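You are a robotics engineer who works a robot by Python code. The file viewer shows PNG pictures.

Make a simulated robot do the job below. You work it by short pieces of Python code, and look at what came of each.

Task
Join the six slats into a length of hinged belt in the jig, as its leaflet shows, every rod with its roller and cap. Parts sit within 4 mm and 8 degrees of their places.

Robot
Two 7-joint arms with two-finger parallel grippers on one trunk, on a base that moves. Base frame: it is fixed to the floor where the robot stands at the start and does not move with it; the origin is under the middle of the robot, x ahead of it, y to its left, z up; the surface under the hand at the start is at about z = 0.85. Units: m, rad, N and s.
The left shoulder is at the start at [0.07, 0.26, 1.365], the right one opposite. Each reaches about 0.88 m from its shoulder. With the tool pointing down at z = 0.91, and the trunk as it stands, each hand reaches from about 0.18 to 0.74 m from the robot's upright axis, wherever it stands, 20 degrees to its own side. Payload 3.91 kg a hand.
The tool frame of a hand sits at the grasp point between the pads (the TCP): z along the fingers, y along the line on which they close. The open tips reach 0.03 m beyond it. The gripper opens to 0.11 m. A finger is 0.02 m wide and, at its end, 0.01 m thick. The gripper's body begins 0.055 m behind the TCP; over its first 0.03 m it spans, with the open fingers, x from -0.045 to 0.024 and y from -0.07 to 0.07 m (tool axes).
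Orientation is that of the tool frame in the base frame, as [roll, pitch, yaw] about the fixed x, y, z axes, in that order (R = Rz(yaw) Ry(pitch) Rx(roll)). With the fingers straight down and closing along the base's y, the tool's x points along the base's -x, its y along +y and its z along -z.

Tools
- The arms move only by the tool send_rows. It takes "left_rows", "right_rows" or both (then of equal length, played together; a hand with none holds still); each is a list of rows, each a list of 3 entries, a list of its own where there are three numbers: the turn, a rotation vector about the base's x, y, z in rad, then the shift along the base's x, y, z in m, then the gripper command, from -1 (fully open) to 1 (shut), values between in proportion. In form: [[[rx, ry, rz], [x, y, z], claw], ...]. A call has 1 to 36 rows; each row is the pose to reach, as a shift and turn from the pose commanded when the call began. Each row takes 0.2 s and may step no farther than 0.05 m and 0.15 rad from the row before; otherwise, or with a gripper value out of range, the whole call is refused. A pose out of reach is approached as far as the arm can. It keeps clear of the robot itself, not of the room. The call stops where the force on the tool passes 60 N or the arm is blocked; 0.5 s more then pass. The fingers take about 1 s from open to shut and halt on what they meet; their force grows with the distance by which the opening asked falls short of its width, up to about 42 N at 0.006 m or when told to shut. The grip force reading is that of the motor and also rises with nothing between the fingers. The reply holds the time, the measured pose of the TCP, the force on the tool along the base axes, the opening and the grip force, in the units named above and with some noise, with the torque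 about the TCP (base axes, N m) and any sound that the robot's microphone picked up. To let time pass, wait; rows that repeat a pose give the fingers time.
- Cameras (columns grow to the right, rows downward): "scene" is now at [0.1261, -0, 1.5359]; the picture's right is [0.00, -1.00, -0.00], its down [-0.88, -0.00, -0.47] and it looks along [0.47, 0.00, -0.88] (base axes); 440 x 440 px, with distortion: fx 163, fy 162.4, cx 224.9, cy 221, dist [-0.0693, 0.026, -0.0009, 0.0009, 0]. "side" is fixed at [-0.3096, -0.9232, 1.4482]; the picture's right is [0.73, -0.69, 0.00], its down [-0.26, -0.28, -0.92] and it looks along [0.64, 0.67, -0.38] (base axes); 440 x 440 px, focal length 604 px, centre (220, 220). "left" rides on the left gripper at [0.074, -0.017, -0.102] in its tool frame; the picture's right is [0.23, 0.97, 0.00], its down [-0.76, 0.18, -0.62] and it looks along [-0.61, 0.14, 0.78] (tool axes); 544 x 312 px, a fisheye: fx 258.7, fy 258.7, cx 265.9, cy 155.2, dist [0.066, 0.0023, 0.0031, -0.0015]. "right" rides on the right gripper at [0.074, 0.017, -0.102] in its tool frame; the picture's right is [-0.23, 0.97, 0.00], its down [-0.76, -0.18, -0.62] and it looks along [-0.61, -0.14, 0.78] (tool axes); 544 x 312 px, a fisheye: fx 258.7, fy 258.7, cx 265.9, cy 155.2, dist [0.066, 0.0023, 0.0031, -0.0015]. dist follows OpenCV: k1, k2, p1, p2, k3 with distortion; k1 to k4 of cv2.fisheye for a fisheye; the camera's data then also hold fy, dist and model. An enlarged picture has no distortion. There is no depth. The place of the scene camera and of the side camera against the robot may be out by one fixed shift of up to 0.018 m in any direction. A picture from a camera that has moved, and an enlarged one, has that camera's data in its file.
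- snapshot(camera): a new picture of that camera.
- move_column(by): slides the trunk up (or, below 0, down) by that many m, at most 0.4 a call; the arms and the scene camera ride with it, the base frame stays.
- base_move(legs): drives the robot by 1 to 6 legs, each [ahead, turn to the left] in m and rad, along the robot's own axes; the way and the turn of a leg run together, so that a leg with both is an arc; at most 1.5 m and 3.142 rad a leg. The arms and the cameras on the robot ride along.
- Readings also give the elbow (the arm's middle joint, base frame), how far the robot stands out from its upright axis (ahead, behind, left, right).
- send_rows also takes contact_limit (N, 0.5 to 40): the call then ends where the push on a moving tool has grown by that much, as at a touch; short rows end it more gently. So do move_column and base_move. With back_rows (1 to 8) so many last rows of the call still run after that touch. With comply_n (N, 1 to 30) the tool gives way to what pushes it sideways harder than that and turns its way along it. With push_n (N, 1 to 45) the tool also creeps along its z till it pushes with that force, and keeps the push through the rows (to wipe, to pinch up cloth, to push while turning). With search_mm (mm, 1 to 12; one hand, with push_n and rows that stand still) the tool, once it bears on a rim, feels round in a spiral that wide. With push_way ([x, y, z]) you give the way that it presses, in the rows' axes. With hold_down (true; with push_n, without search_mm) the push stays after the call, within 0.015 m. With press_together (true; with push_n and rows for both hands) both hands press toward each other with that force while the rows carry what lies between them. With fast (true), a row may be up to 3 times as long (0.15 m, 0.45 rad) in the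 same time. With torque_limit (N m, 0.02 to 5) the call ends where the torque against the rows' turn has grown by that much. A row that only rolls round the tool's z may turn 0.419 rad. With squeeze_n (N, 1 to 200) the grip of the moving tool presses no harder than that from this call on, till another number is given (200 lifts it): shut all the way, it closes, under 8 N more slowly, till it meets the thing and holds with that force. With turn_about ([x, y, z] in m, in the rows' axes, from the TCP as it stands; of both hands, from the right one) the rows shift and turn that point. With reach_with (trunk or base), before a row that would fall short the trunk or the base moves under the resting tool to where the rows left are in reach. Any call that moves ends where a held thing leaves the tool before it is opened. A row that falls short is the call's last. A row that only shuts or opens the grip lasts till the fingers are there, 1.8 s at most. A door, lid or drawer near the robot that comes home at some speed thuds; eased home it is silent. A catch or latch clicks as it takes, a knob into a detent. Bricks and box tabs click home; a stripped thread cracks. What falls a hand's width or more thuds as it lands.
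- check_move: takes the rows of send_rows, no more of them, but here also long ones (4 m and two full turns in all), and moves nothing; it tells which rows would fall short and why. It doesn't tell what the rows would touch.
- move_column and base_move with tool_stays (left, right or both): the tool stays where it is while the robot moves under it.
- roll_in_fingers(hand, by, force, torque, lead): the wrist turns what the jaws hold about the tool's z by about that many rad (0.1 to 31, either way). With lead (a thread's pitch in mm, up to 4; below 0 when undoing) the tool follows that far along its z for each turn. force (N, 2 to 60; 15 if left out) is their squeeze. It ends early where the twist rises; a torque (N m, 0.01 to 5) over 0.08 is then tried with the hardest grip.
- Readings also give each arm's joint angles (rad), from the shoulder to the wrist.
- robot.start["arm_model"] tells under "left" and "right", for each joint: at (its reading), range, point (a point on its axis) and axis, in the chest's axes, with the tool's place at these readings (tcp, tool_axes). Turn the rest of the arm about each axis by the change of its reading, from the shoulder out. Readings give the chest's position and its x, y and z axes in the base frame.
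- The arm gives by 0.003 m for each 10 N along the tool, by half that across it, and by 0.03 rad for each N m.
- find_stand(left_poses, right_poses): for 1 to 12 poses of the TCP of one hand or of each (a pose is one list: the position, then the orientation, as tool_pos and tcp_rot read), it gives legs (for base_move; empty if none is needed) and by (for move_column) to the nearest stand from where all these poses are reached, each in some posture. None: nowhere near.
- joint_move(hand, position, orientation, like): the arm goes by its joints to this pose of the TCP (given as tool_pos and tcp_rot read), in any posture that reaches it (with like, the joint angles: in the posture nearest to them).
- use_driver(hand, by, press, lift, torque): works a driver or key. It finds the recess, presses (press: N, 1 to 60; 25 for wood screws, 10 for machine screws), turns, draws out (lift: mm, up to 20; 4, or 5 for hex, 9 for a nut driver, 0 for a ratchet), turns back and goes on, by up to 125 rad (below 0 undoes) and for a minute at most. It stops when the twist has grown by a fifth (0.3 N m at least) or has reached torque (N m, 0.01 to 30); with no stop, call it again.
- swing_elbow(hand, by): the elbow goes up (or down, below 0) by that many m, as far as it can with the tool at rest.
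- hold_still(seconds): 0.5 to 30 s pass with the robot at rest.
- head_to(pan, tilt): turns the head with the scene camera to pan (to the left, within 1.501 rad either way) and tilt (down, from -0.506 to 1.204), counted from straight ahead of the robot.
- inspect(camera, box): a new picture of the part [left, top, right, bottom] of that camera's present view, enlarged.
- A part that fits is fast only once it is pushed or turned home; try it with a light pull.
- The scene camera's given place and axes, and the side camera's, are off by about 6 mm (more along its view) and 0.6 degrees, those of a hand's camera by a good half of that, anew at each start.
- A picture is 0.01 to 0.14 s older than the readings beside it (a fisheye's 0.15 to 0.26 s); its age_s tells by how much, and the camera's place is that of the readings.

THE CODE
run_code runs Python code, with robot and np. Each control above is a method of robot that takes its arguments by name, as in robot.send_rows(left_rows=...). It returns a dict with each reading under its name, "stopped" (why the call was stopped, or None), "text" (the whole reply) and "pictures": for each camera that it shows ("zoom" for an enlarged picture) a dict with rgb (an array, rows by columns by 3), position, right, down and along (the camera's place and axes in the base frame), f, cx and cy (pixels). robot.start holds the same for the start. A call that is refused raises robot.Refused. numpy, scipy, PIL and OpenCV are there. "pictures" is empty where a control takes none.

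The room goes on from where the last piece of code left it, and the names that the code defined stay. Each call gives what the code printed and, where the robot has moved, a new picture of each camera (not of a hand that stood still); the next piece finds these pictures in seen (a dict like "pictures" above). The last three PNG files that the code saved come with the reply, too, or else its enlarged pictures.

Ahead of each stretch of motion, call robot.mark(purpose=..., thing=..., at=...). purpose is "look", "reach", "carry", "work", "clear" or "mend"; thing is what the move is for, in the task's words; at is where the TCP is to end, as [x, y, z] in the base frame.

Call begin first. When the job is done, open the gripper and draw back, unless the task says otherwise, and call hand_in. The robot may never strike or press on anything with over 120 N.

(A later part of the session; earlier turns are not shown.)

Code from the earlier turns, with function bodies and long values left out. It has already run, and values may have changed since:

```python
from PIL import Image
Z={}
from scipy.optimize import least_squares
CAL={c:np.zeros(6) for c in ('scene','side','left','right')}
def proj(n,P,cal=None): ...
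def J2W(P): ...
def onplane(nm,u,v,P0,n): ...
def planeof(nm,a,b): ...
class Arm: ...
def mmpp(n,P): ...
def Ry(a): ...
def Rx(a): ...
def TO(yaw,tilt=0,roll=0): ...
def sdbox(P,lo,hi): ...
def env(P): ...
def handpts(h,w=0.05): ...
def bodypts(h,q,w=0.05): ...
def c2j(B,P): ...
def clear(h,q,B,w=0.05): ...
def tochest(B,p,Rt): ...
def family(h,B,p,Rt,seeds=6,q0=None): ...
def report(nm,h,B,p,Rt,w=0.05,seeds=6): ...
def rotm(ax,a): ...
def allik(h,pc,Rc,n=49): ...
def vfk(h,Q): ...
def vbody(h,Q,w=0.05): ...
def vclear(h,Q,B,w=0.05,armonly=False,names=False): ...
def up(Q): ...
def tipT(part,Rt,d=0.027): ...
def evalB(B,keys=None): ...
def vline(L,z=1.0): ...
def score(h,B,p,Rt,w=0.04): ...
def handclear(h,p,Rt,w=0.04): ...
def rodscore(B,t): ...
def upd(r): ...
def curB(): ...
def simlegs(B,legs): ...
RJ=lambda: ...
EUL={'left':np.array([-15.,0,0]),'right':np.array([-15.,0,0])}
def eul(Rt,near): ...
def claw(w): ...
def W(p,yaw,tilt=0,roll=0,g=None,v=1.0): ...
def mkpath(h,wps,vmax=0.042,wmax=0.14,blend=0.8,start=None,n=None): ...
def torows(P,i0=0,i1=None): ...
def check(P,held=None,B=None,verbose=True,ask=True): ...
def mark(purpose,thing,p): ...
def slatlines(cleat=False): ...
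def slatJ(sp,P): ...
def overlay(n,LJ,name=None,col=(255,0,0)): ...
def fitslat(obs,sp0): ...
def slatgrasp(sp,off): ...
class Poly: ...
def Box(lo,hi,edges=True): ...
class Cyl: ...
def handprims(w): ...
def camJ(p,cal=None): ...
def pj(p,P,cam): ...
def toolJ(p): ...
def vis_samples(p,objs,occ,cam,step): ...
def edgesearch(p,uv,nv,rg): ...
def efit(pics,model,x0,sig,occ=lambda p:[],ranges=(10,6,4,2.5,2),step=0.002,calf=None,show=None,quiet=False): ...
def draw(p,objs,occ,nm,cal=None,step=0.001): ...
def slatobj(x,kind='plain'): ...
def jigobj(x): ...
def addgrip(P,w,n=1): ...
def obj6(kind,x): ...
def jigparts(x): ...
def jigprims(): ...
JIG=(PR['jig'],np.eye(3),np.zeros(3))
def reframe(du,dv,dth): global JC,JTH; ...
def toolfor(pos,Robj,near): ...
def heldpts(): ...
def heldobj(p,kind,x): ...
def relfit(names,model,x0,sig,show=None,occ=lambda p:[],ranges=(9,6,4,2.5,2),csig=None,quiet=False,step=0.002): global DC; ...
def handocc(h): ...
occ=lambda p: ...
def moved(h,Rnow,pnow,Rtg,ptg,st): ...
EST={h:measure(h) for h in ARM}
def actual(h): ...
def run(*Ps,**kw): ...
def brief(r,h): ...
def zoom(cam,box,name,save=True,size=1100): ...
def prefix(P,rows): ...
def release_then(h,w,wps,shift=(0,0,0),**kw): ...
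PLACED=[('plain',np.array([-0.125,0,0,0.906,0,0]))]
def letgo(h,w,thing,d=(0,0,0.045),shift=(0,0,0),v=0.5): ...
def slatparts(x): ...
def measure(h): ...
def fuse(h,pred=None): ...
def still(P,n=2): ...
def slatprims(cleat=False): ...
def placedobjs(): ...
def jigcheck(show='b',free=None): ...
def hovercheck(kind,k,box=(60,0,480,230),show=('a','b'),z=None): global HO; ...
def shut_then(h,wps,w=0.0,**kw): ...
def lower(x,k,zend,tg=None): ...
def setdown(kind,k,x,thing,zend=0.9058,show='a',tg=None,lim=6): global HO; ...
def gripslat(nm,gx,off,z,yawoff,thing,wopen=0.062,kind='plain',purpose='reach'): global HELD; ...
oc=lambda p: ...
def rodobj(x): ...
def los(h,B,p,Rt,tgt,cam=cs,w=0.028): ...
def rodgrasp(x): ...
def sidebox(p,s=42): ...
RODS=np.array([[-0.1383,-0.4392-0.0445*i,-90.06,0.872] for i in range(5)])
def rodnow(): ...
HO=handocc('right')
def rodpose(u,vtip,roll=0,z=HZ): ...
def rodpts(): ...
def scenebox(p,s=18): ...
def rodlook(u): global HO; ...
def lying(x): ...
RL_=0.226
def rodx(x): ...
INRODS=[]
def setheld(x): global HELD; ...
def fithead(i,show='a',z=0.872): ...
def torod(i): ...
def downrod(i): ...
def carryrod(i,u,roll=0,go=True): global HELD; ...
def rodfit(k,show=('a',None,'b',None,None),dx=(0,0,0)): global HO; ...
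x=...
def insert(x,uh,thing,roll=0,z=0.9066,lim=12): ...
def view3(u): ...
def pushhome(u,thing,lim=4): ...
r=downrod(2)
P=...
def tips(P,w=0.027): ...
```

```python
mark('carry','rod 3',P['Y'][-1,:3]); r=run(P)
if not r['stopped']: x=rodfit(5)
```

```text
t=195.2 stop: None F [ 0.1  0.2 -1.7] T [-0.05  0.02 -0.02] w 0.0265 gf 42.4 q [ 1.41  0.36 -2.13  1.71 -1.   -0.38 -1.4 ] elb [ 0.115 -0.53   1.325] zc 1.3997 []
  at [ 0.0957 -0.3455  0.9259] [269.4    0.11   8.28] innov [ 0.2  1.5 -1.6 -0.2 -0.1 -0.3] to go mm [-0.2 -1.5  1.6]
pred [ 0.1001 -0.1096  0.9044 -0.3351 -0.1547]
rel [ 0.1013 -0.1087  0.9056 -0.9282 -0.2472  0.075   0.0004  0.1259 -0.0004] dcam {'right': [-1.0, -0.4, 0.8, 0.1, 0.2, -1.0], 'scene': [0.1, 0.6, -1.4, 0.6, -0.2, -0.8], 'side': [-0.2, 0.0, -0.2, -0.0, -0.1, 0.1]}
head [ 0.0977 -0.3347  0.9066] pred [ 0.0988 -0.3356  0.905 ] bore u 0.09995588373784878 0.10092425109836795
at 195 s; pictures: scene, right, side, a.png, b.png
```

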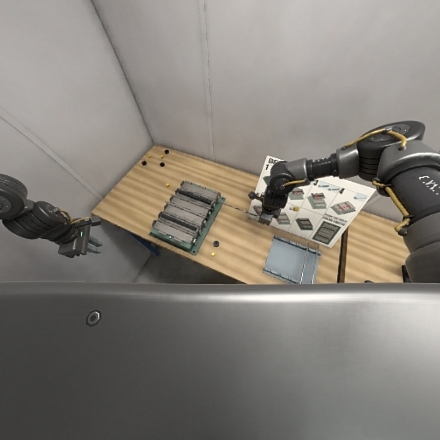

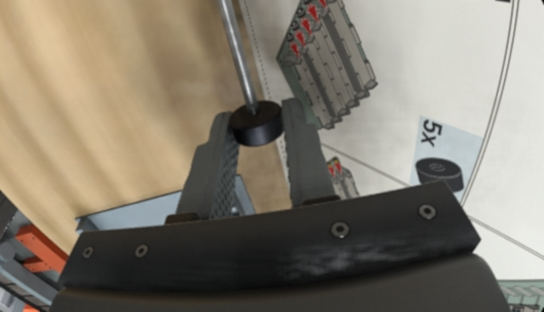

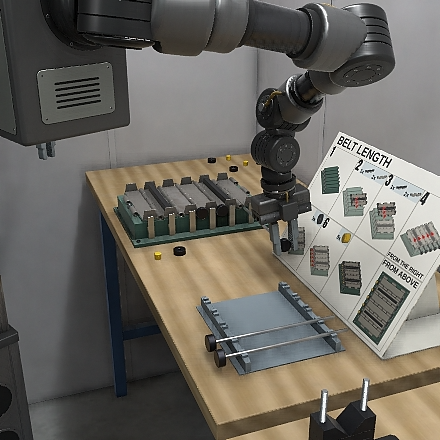

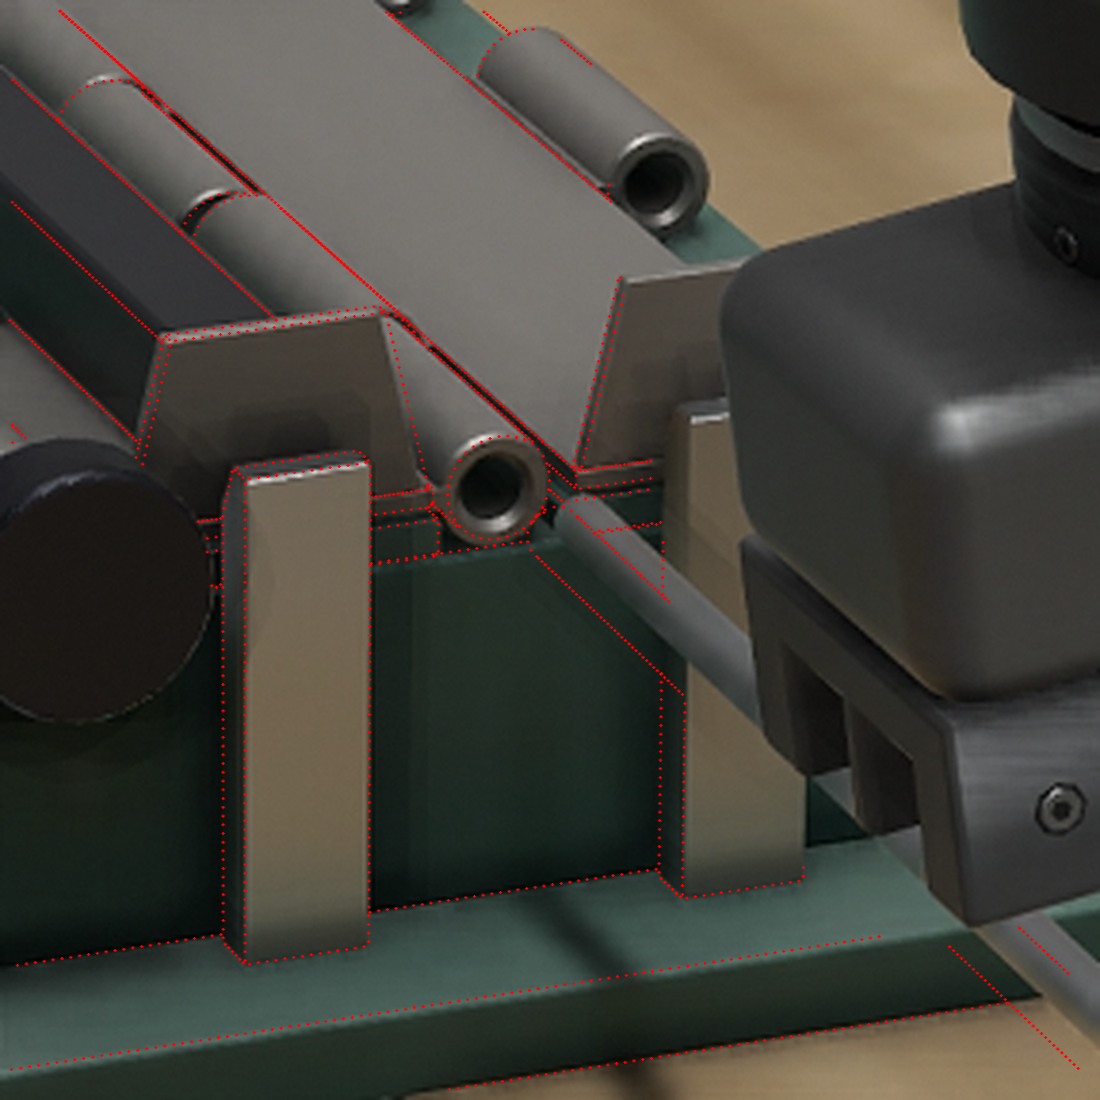

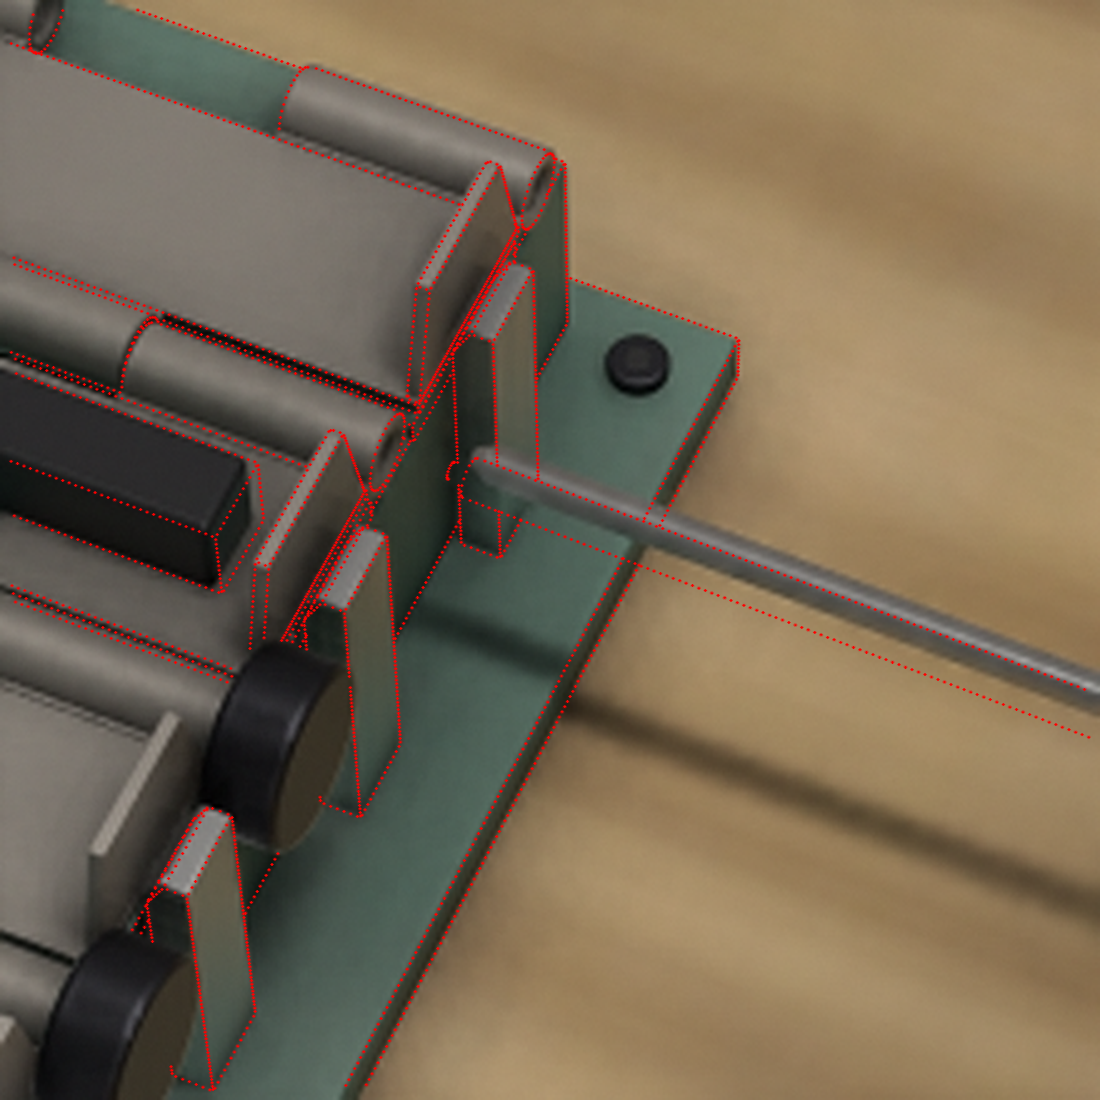

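```python
def tipguess(sd,sc):
    f=lambda p:np.r_[proj('d1',J2W(p+[0,-0.003,0]),CAL.get('side') is None and None)-sd,proj('s1',J2W(p))-sc]
    f=lambda p:np.r_[proj('d1',J2W(p+[0,-0.003,0]))-sd,proj('s1',J2W(p))-sc]
    s=least_squares(f,np.array([0,-0.11,0.906]),x_scale=1e-3); print('tip',s.x,np.round(s.fun,1)); return s.x
tg_=tipguess((581,521),(474,463))
def rodfit(k,show=('a',None,'b',None,None),tip0=None):
    global HO
    u=(k-3)*0.05; Ro,po=rodnow(); HO=handocc('right'); tip=po+Ro@[0,RL_,0] if tip0 is None else np.array(tip0); a=(tip-po)/np.linalg.norm(tip-po); x0=np.r_[tip,np.degrees(np.arctan2(-a[0],a[1])),np.degrees(np.arcsin(a[2]))]; print('pred',x0)
    zoom('side',sidebox([u,-0.115,0.906],24),'d1',False); zoom('side',sidebox(po+[0,0.02,0],24),'d2',False)
    zoom('scene',scenebox([u,-0.11,0.906],16),'s1',False); zoom('scene',scenebox([u,-0.25,0.906],22),'s2',False); zoom('right',[130,0,410,160],'h1',False)
    ids=sorted([j for j,(_,a_) in enumerate(PLACED) if abs(a_[0]-u)<0.04],key=lambda j:PLACED[j][1][0]); ot=[obj6(*PLACED[j]) for j in range(6) if j not in ids]
    nb=lambda x:[obj6(PLACED[j][0],np.r_[x[5+2*m:7+2*m],0,0.9065,0,0]) for m,j in enumerate(ids)]
    x=relfit(['d1','d2','s1','s2','h1'],lambda x,p:[rodx(x)]+(nb(x)+[JIG] if p['cam']!='right' else []),np.r_[x0,PLACED[ids[0]][1][:2],PLACED[ids[1]][1][:2]],[.002,.0015,.002,.5,.5]+[.001]*4,occ=lambda p:[HO]+ot+INRODS if p['cam']!='right' else [],show=list(show),ranges=(8,6,4,2.5,2) if tip0 is None else (5,4,2.5,2),step=0.0012,csig={'scene':[.002]*3+[.002]*3,'right':[.001]*3+[.002]*3})
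    print('head',rodx(x)[2],'pred',po,'bore u',x[5]+0.025,x[7]-0.025); return x
x=rodfit(5,tip0=tg_,show=('a',None,'b',None,'c'))
```

```text
tip [ 0.103  -0.1121  0.9079] [-2.2  1.3  1.7 -3. ]
pred [ 0.103  -0.1121  0.9079 -1.076   0.7573]
rel [ 0.1041 -0.1112  0.9081 -1.3083  1.0121  0.0749  0.0002  0.1259 -0.0004] dcam {'right': [0.6, -0.3, 1.0, -0.5, -0.2, 1.0], 'scene': [0.3, 0.8, -1.1, 0.8, -0.5, -0.5], 'side': [-0.1, -0.2, -0.3, -0.2, -0.2, 0.1]}
head [ 0.0989 -0.3371  0.9041] pred [ 0.0988 -0.3356  0.905 ] bore u 0.09993221633164878 0.1008979349764868
at 195 s; pictures: a.png, b.png, c.png
```

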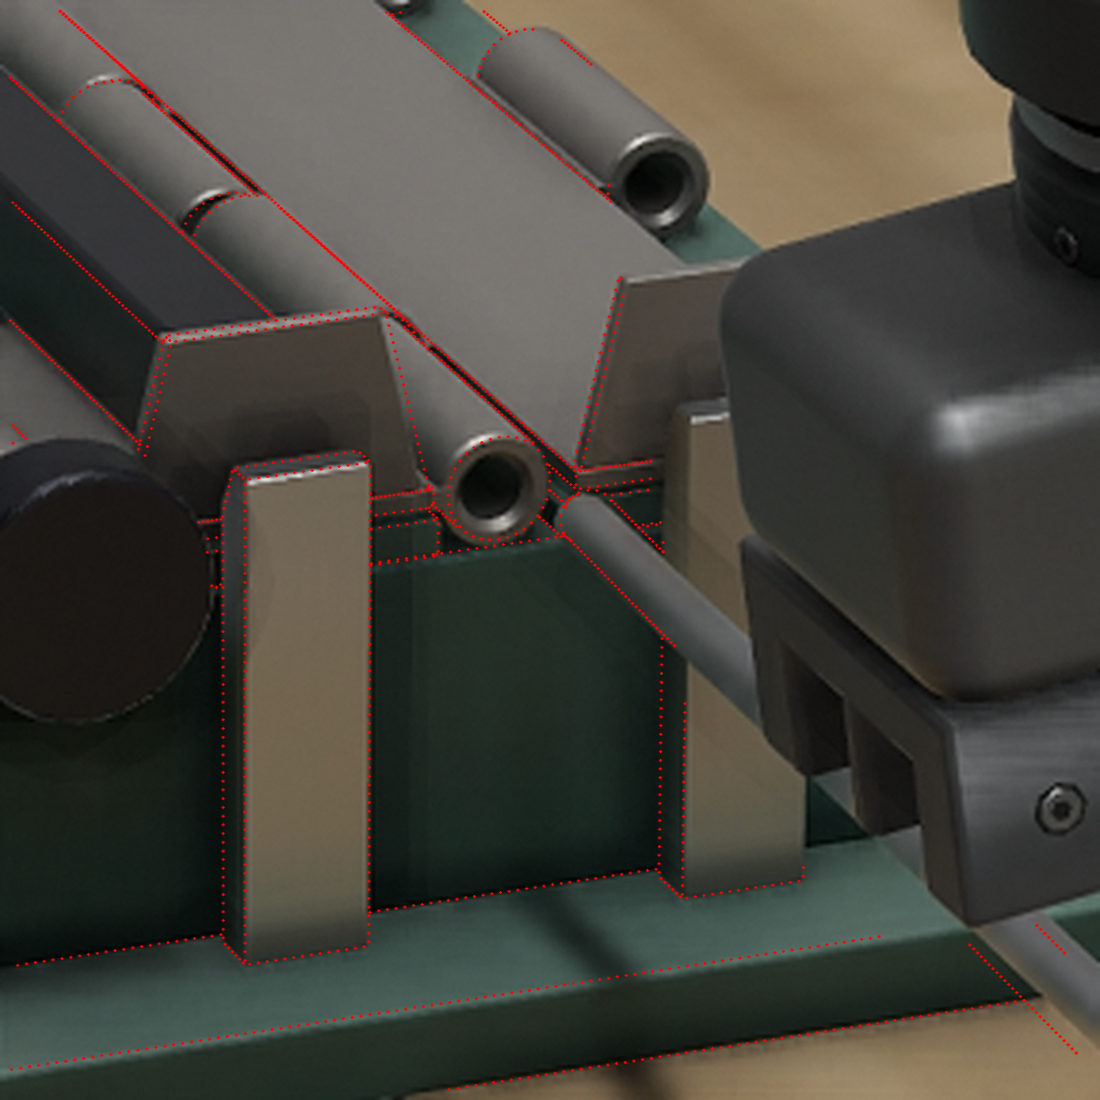

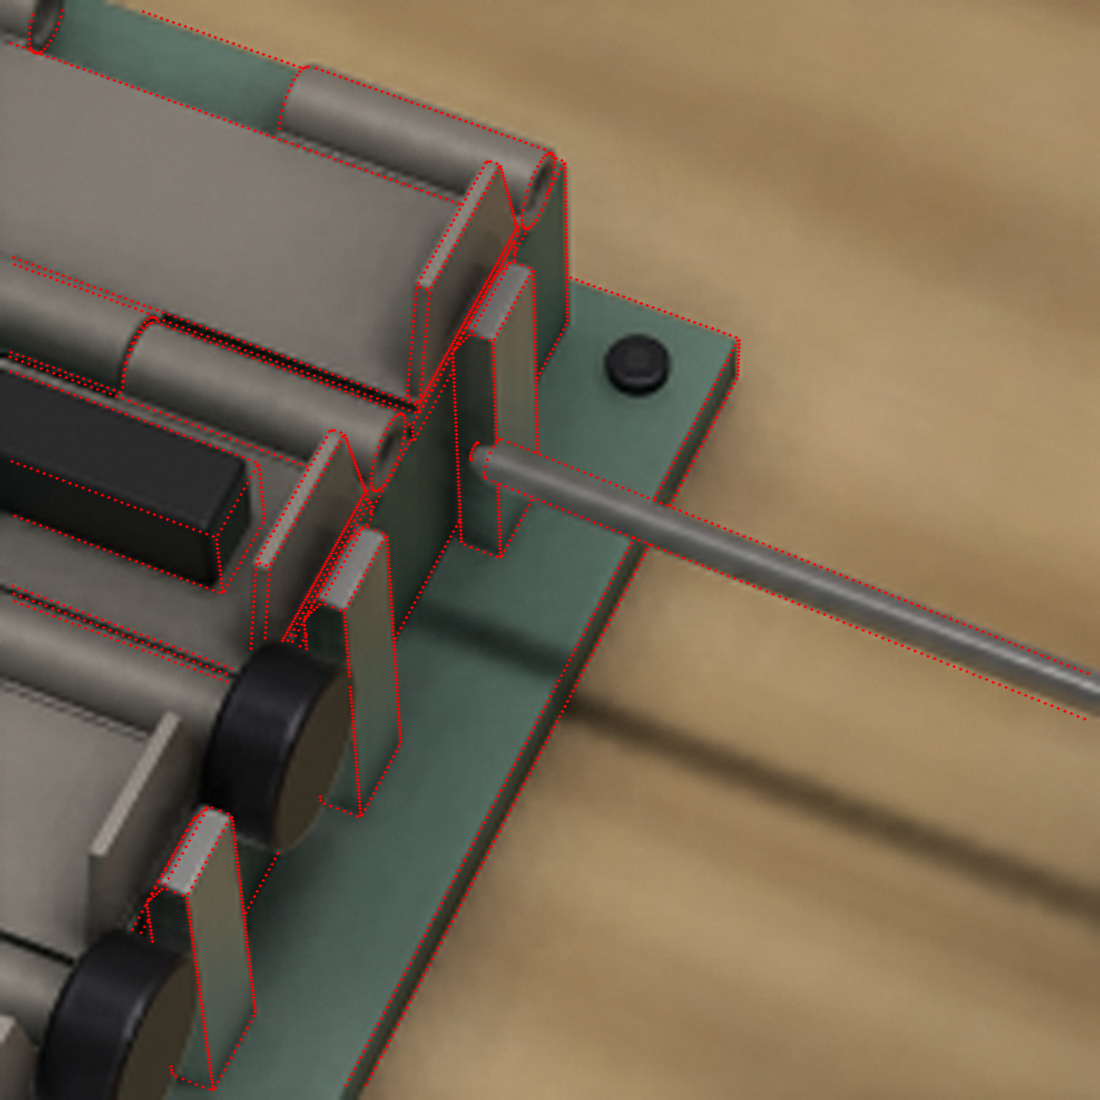

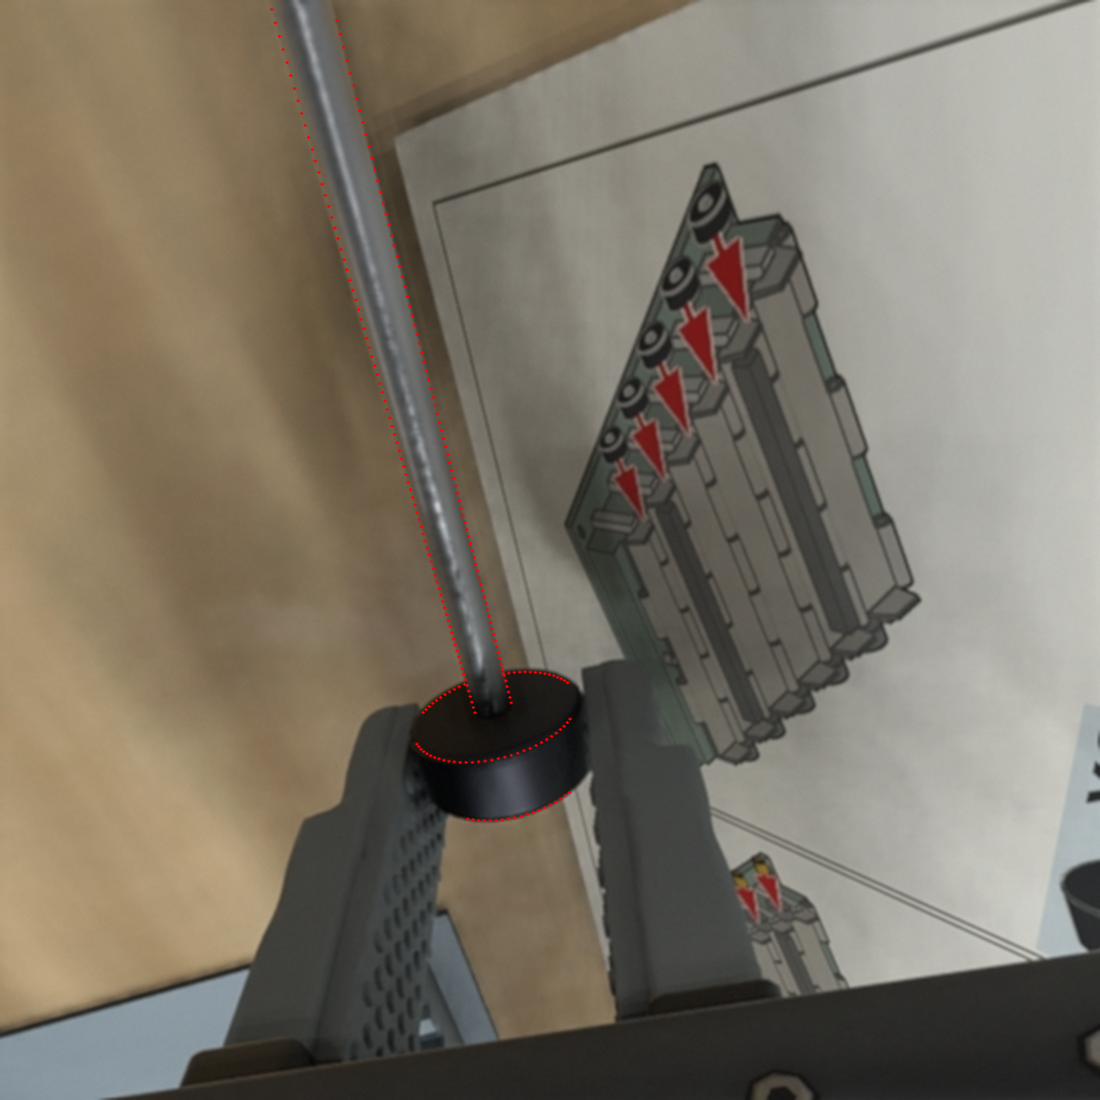

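```python
r=insert(x,0.0998,'rod 3',roll=-8,lim=10); view3(0.08)
```

```text
held [ 0.0084 -0.      0.022 ] [ 0.9998  0.0145 -0.0137]
[ 0.0969 -0.3396  0.9285] [270.7132  -0.8939   7.9887]
37
 t=200.6 stop: stopped in row 18 (right hand): the force on the tool changed by as much as was asked; the commanded pose now lies on the row's line, as far along as the tool got F [ 0.5  2.7 -3.4] T [ 0.03  0.03 -0.19] w 0.0265 gf 42.6 q [ 1.39  0.12 -2.08  1.43 -1.05 -0.24 -1.42] elb [ 0.092 -0.441  1.318] zc 1.3996 []
  at [ 0.0987 -0.2454  0.9291] [271.    -0.57   7.77] innov [0. 0. 0. 0. 0. 0.] to go mm [ -1.8 123.9  -0.6]
at 201 s; pictures: scene, right, side, b.png, c.png
```

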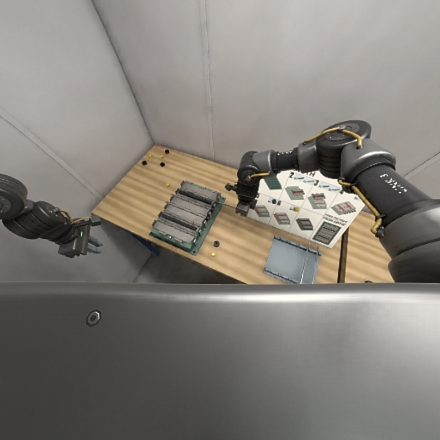

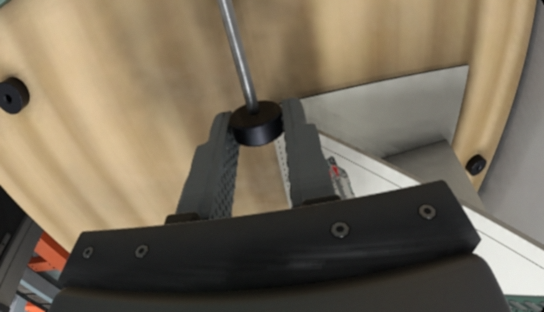

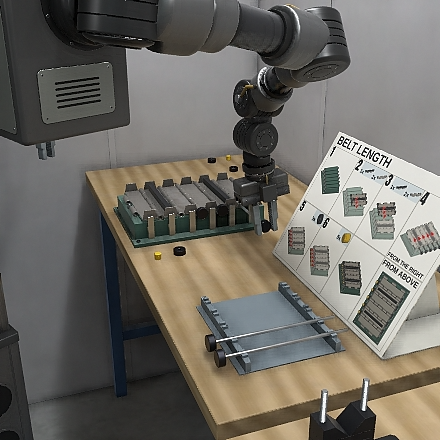

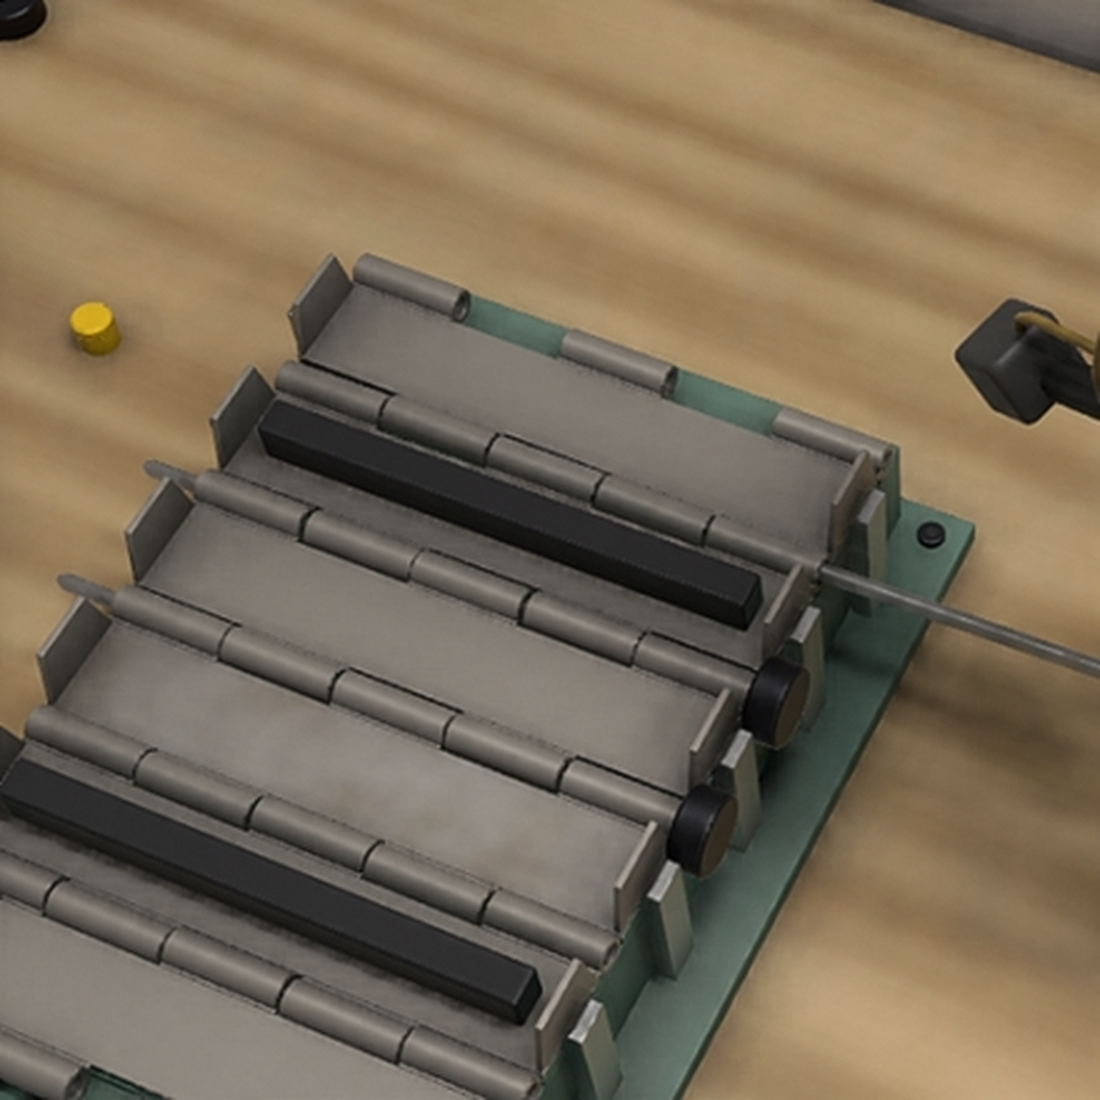

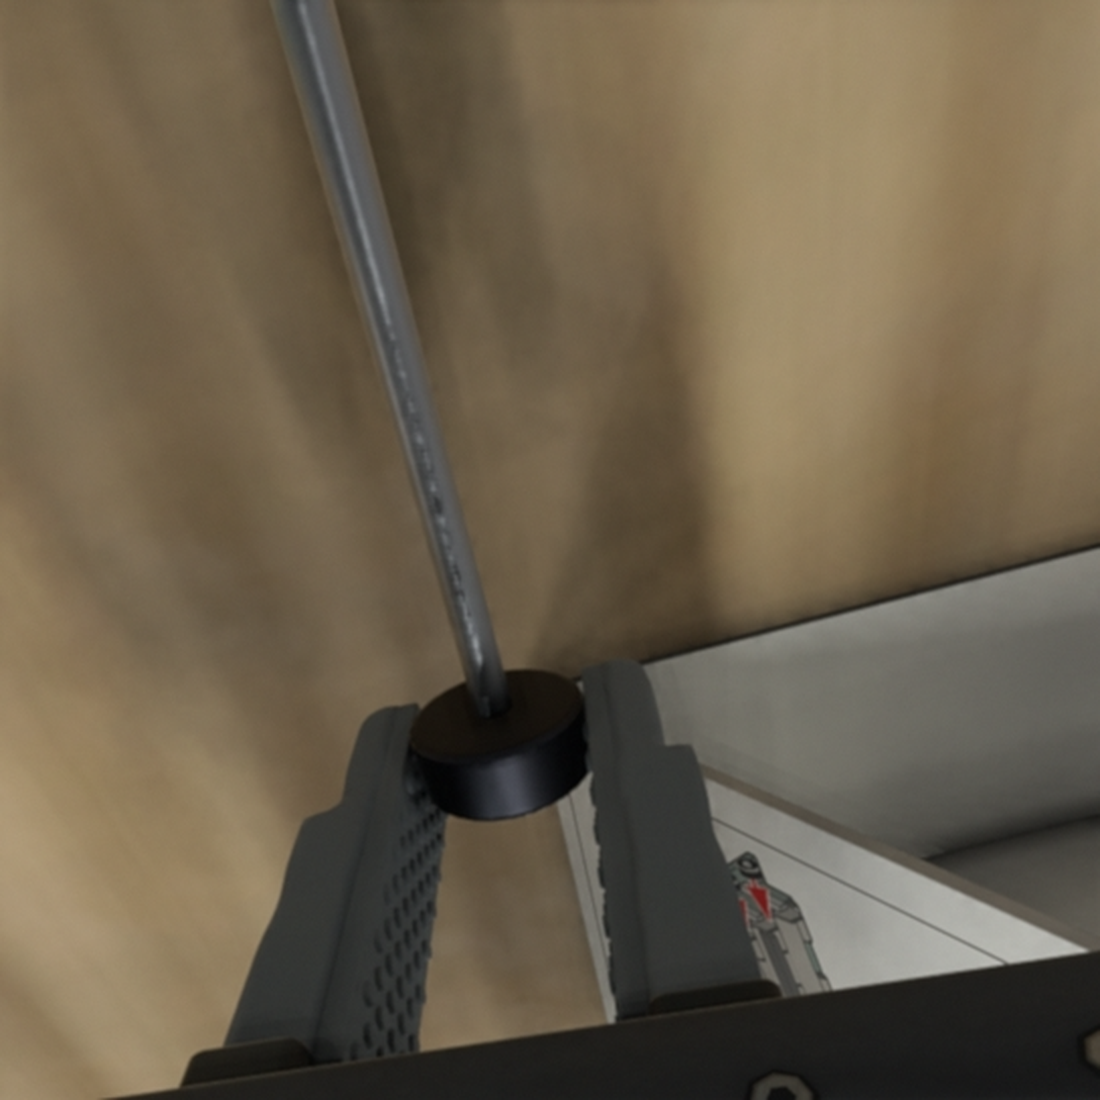

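```python
Ro,po=rodnow(); p1,e1=rodpose(0.1002,po[1]+RL_+0.008,-8,0.9058); p2,e2=rodpose(0.1002,0.11,-8,0.9058); p2[1]=-0.1215
e1=e2=np.array([270.5,-0.6,7.9])
P=still(mkpath('right',[W(p1,*e1,v=0.1),W(p2,*e2,v=0.16)],blend=0.25),1); mark('work','rod 3',p2); r=run(P,contact_limit=14); view3(0.08)
```

```text
t=206.4 stop: None F [-0.4 -1.  -5.7] T [-0.02 -0.02 -0.13] w 0.0265 gf 42.0 q [ 1.34 -0.25 -2.1   0.84 -1.08 -0.01 -1.57] elb [ 0.02  -0.325  1.302] zc 1.3987 []
  at [ 0.0966 -0.1245  0.9284] [270.66  -0.69   7.71] innov [-0.7 -3.   0.7 -0.1  0.2  0.2] to go mm [ 0.7  3.  -0.7]
at 206 s; pictures: scene, right, side, b.png, c.png
```

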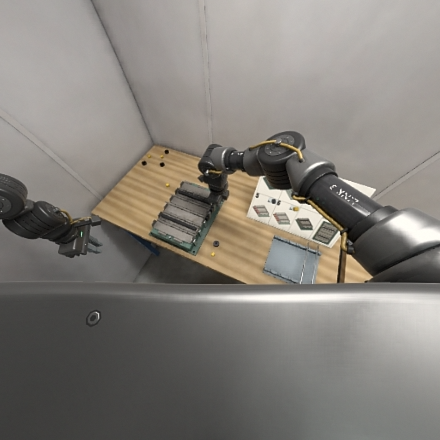

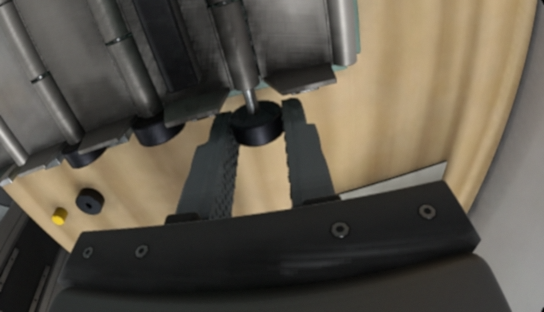

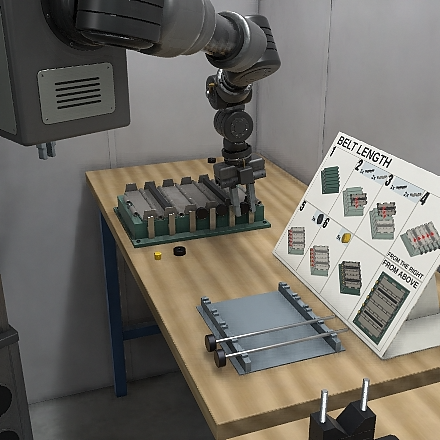

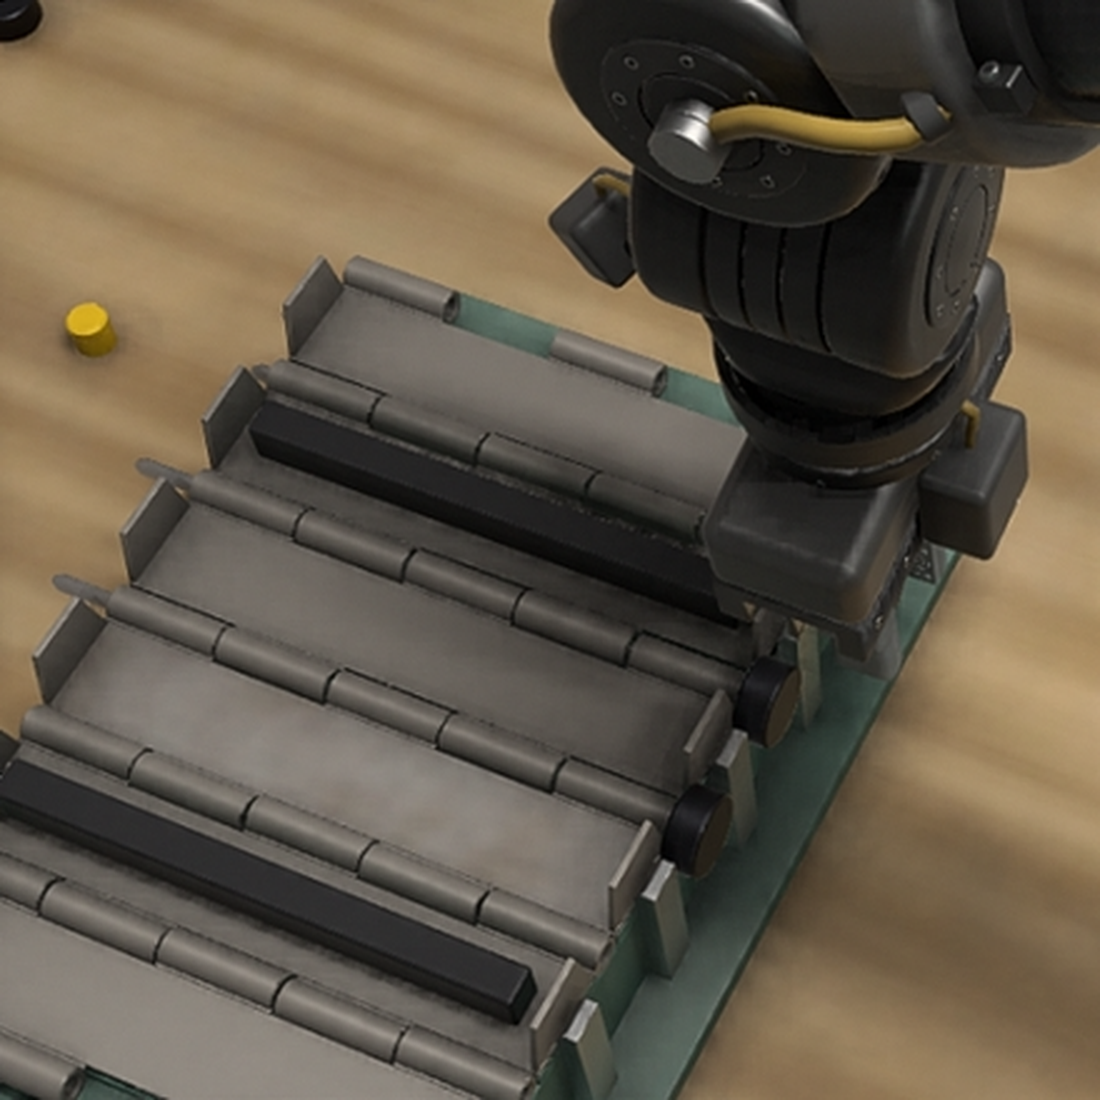

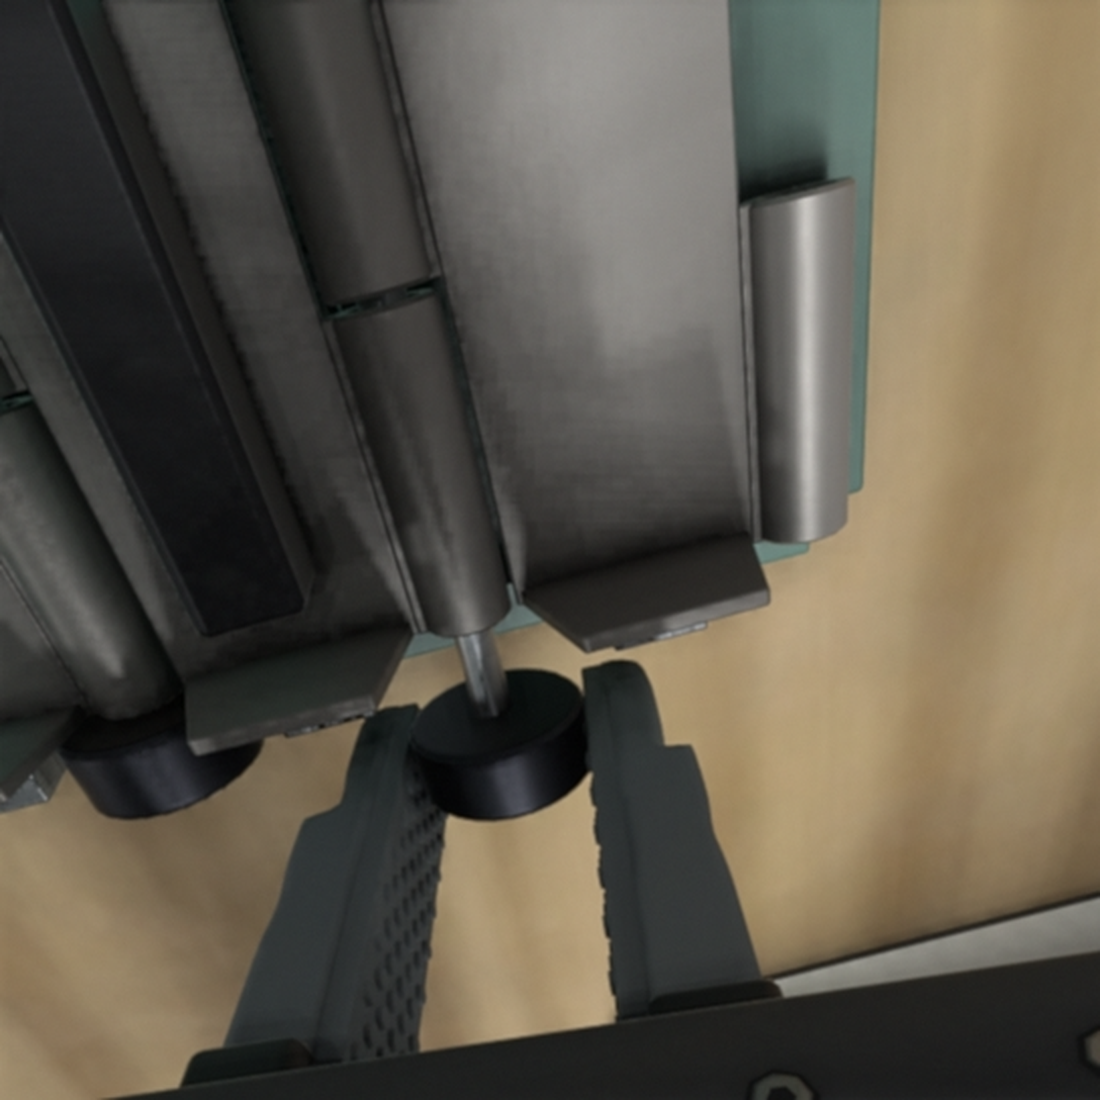

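```python
r=pushhome(0.1,'rod 3')
zoom('right',[170,20,350,160],'h2',False); Image.fromarray(Z['h2']['rgb']).resize((1100,1100),Image.LANCZOS).save('c.png')
INRODS.append(obj6('rod',[0.0998,-0.0998,0,0.9062,0,0]))
if EST['right'][0][1]>-0.1235: torod(3)
```

```text
t=208.6 stop: None F [0.9 0.5 0.5] T [-0.   -0.02  0.04] w 0.0073 gf 0.1 q [ 1.35 -0.19 -2.09  0.95 -1.08 -0.06 -1.53] elb [ 0.029 -0.341  1.305] zc 1.4004 []
  at [ 0.0977 -0.1403  0.9282] [270.43  -0.8    8.17] innov [ 1.1  1.1 -0.2 -0.1 -0.5 -0.2] to go mm [-1.1 -1.1  0.2]
 t=210.8 stop: stopped in row 8 (right hand): the force on the tool changed by as much as was asked; the commanded pose now lies on the row's line, as far along as the tool got F [ 0.2 -0.1 -0.5] T [-0.02 -0.02  0.02] w 0.0073 gf 0.0 q [ 1.33 -0.27 -2.11  0.8  -1.08  0.01 -1.58] elb [ 0.012 -0.325  1.303] zc 1.4004 []
  at [ 0.0965 -0.1202  0.9291] [270.6   -0.97   7.6 ] innov [0. 0. 0. 0. 0. 0.] to go mm [ 1.2  3.2 -0.9]
right rows 19 nmin (10, 12) arm best/track/worst [('0.093', 'chest', '11'), ('0.093', 'chest', '11'), ('0.092', 'leaf', '0')] hand ('0.042', 'jig', '0') held ('9', '', '0') qend [ 1.08  0.79 -2.32  2.45 -0.97 -1.04  0.29] j7 -1.59..0.45 | every row is in reach
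 t=214.6 stop: None F [ 0.2 -0.3  0.1] T [ 0.01  0.01 -0.02] w 0.0322 gf 0.0 q [ 1.02  0.82 -2.22  2.45 -1.09 -1.04  0.33] elb [ 0.055 -0.722  1.24 ] zc 1.3995 []
  at [-0.1468 -0.5744  0.9261] [180.02   0.4    0.15] innov [ 1.  -2.  -0.4 -0.1 -0.4  0. ] to go mm [-1.   2.   0.4]
fit [-0.1392 -0.5711 -0.6161] sd [0.0001 0.0001 0.0001] n 262 rms 0.54
at 215 s; pictures: scene, right, side, c.png, a.png
```

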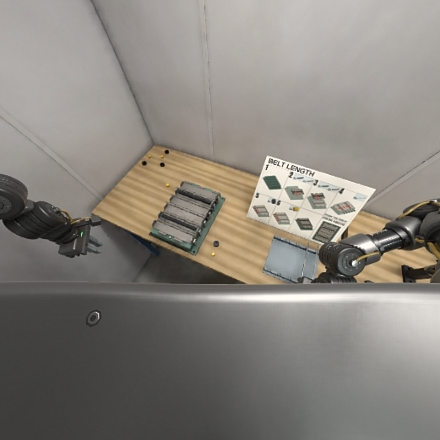

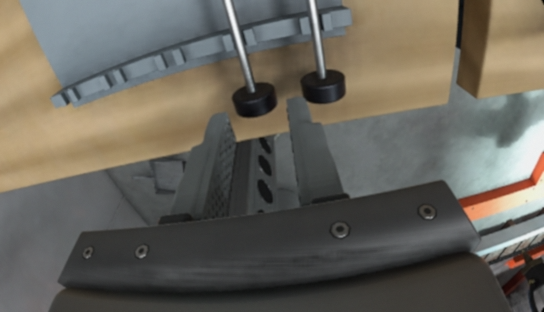

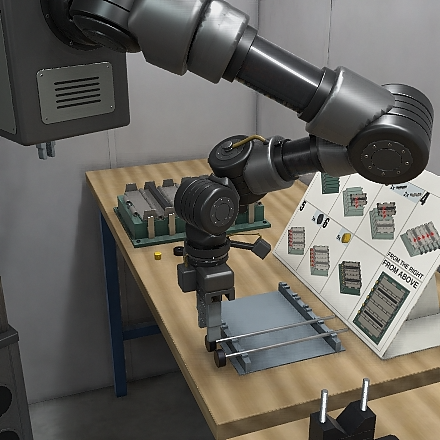

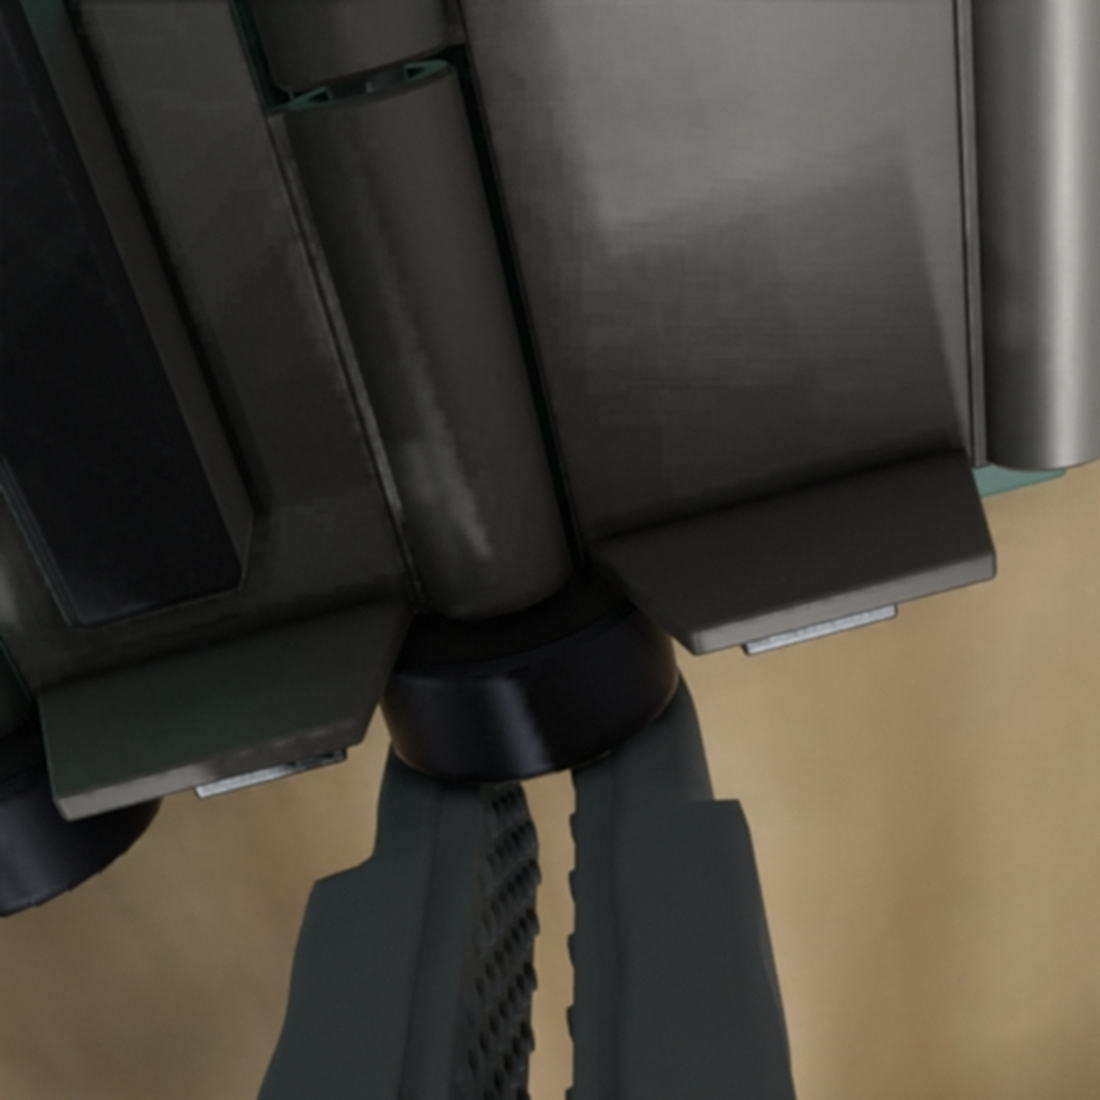

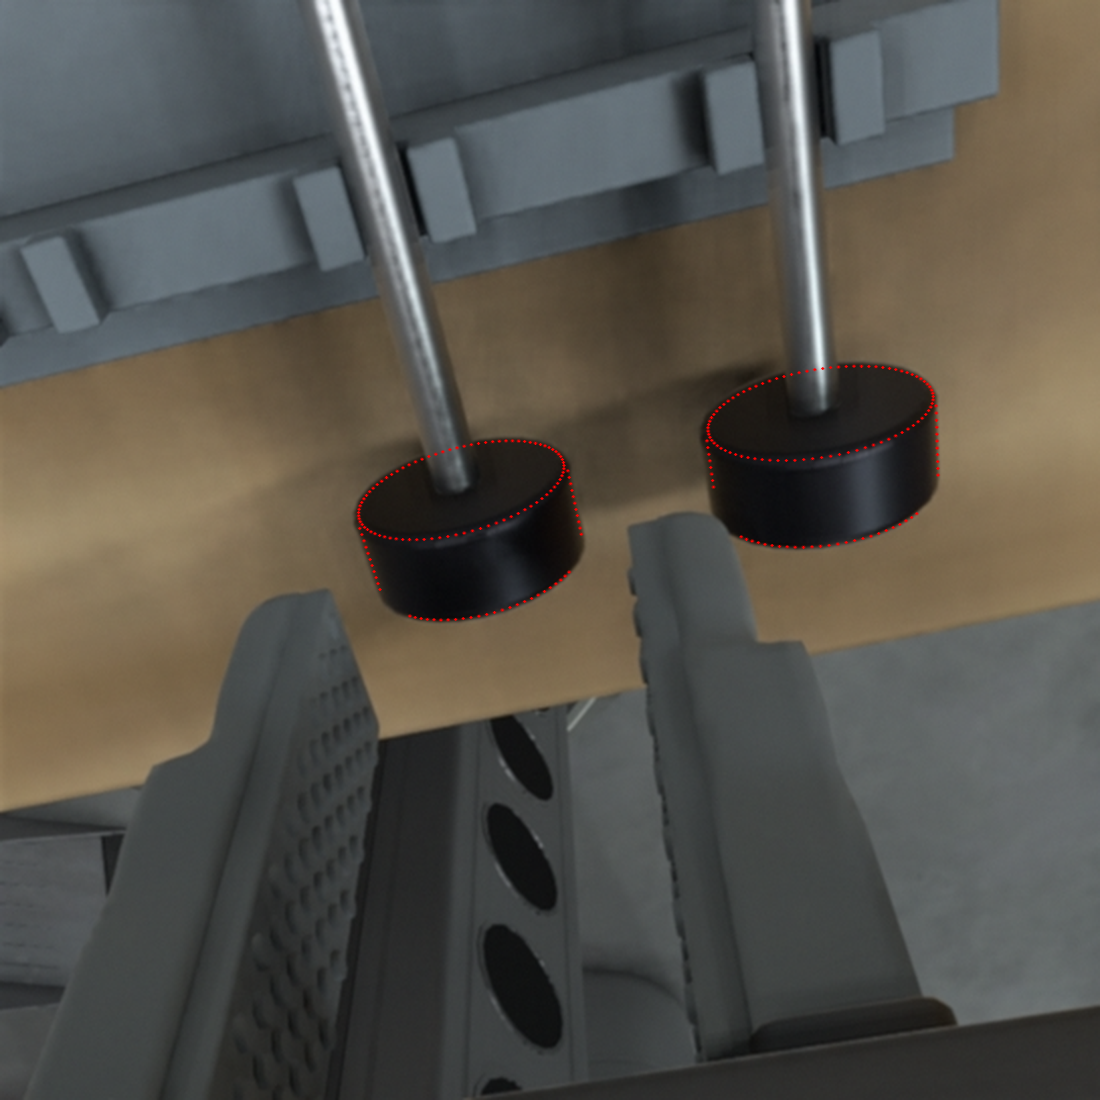

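```python
RODS[3,1]-=0.0009
r=downrod(3)
if not r['stopped']: P=carryrod(3,-0.0503,roll=8,go=False)
```

```text
t=216.5 stop: None F [-0.2 -0.8  0.7] T [-0.01 -0.01  0.05] w 0.0322 gf 0.0 q [ 0.88  0.89 -2.11  2.33 -0.91 -1.02  0.02] elb [ 0.03  -0.748  1.223] zc 1.3995 []
  at [-0.148  -0.571   0.8918] [180.13  -0.23  -0.03] innov [-0.1  0.8  0.   0.   0.2  0.1] to go mm [ 0.1 -0.8  0. ]
held [0.0093 0.     0.02  ]
right rows 22 nmin (10, 7) arm best/track/worst [('0.075', 'chest', '8'), ('0.075', 'chest', '8'), ('0.074', 'chest', '9')] hand ('0.057', 'table', '0') held ('0.003', 'jig', '19') qend [ 1.29  0.34 -2.02  1.94 -1.1  -0.31 -1.19] j7 -1.19..0.46 | every row is in reach
tip leaf 0.028 last tips [[0.014, -0.179], [-0.003, -0.159], [-0.017, -0.143], [-0.029, -0.131], [-0.041, -0.121], [-0.048, -0.114], [-0.05, -0.111]]
at 217 s; pictures: scene, right, side
```

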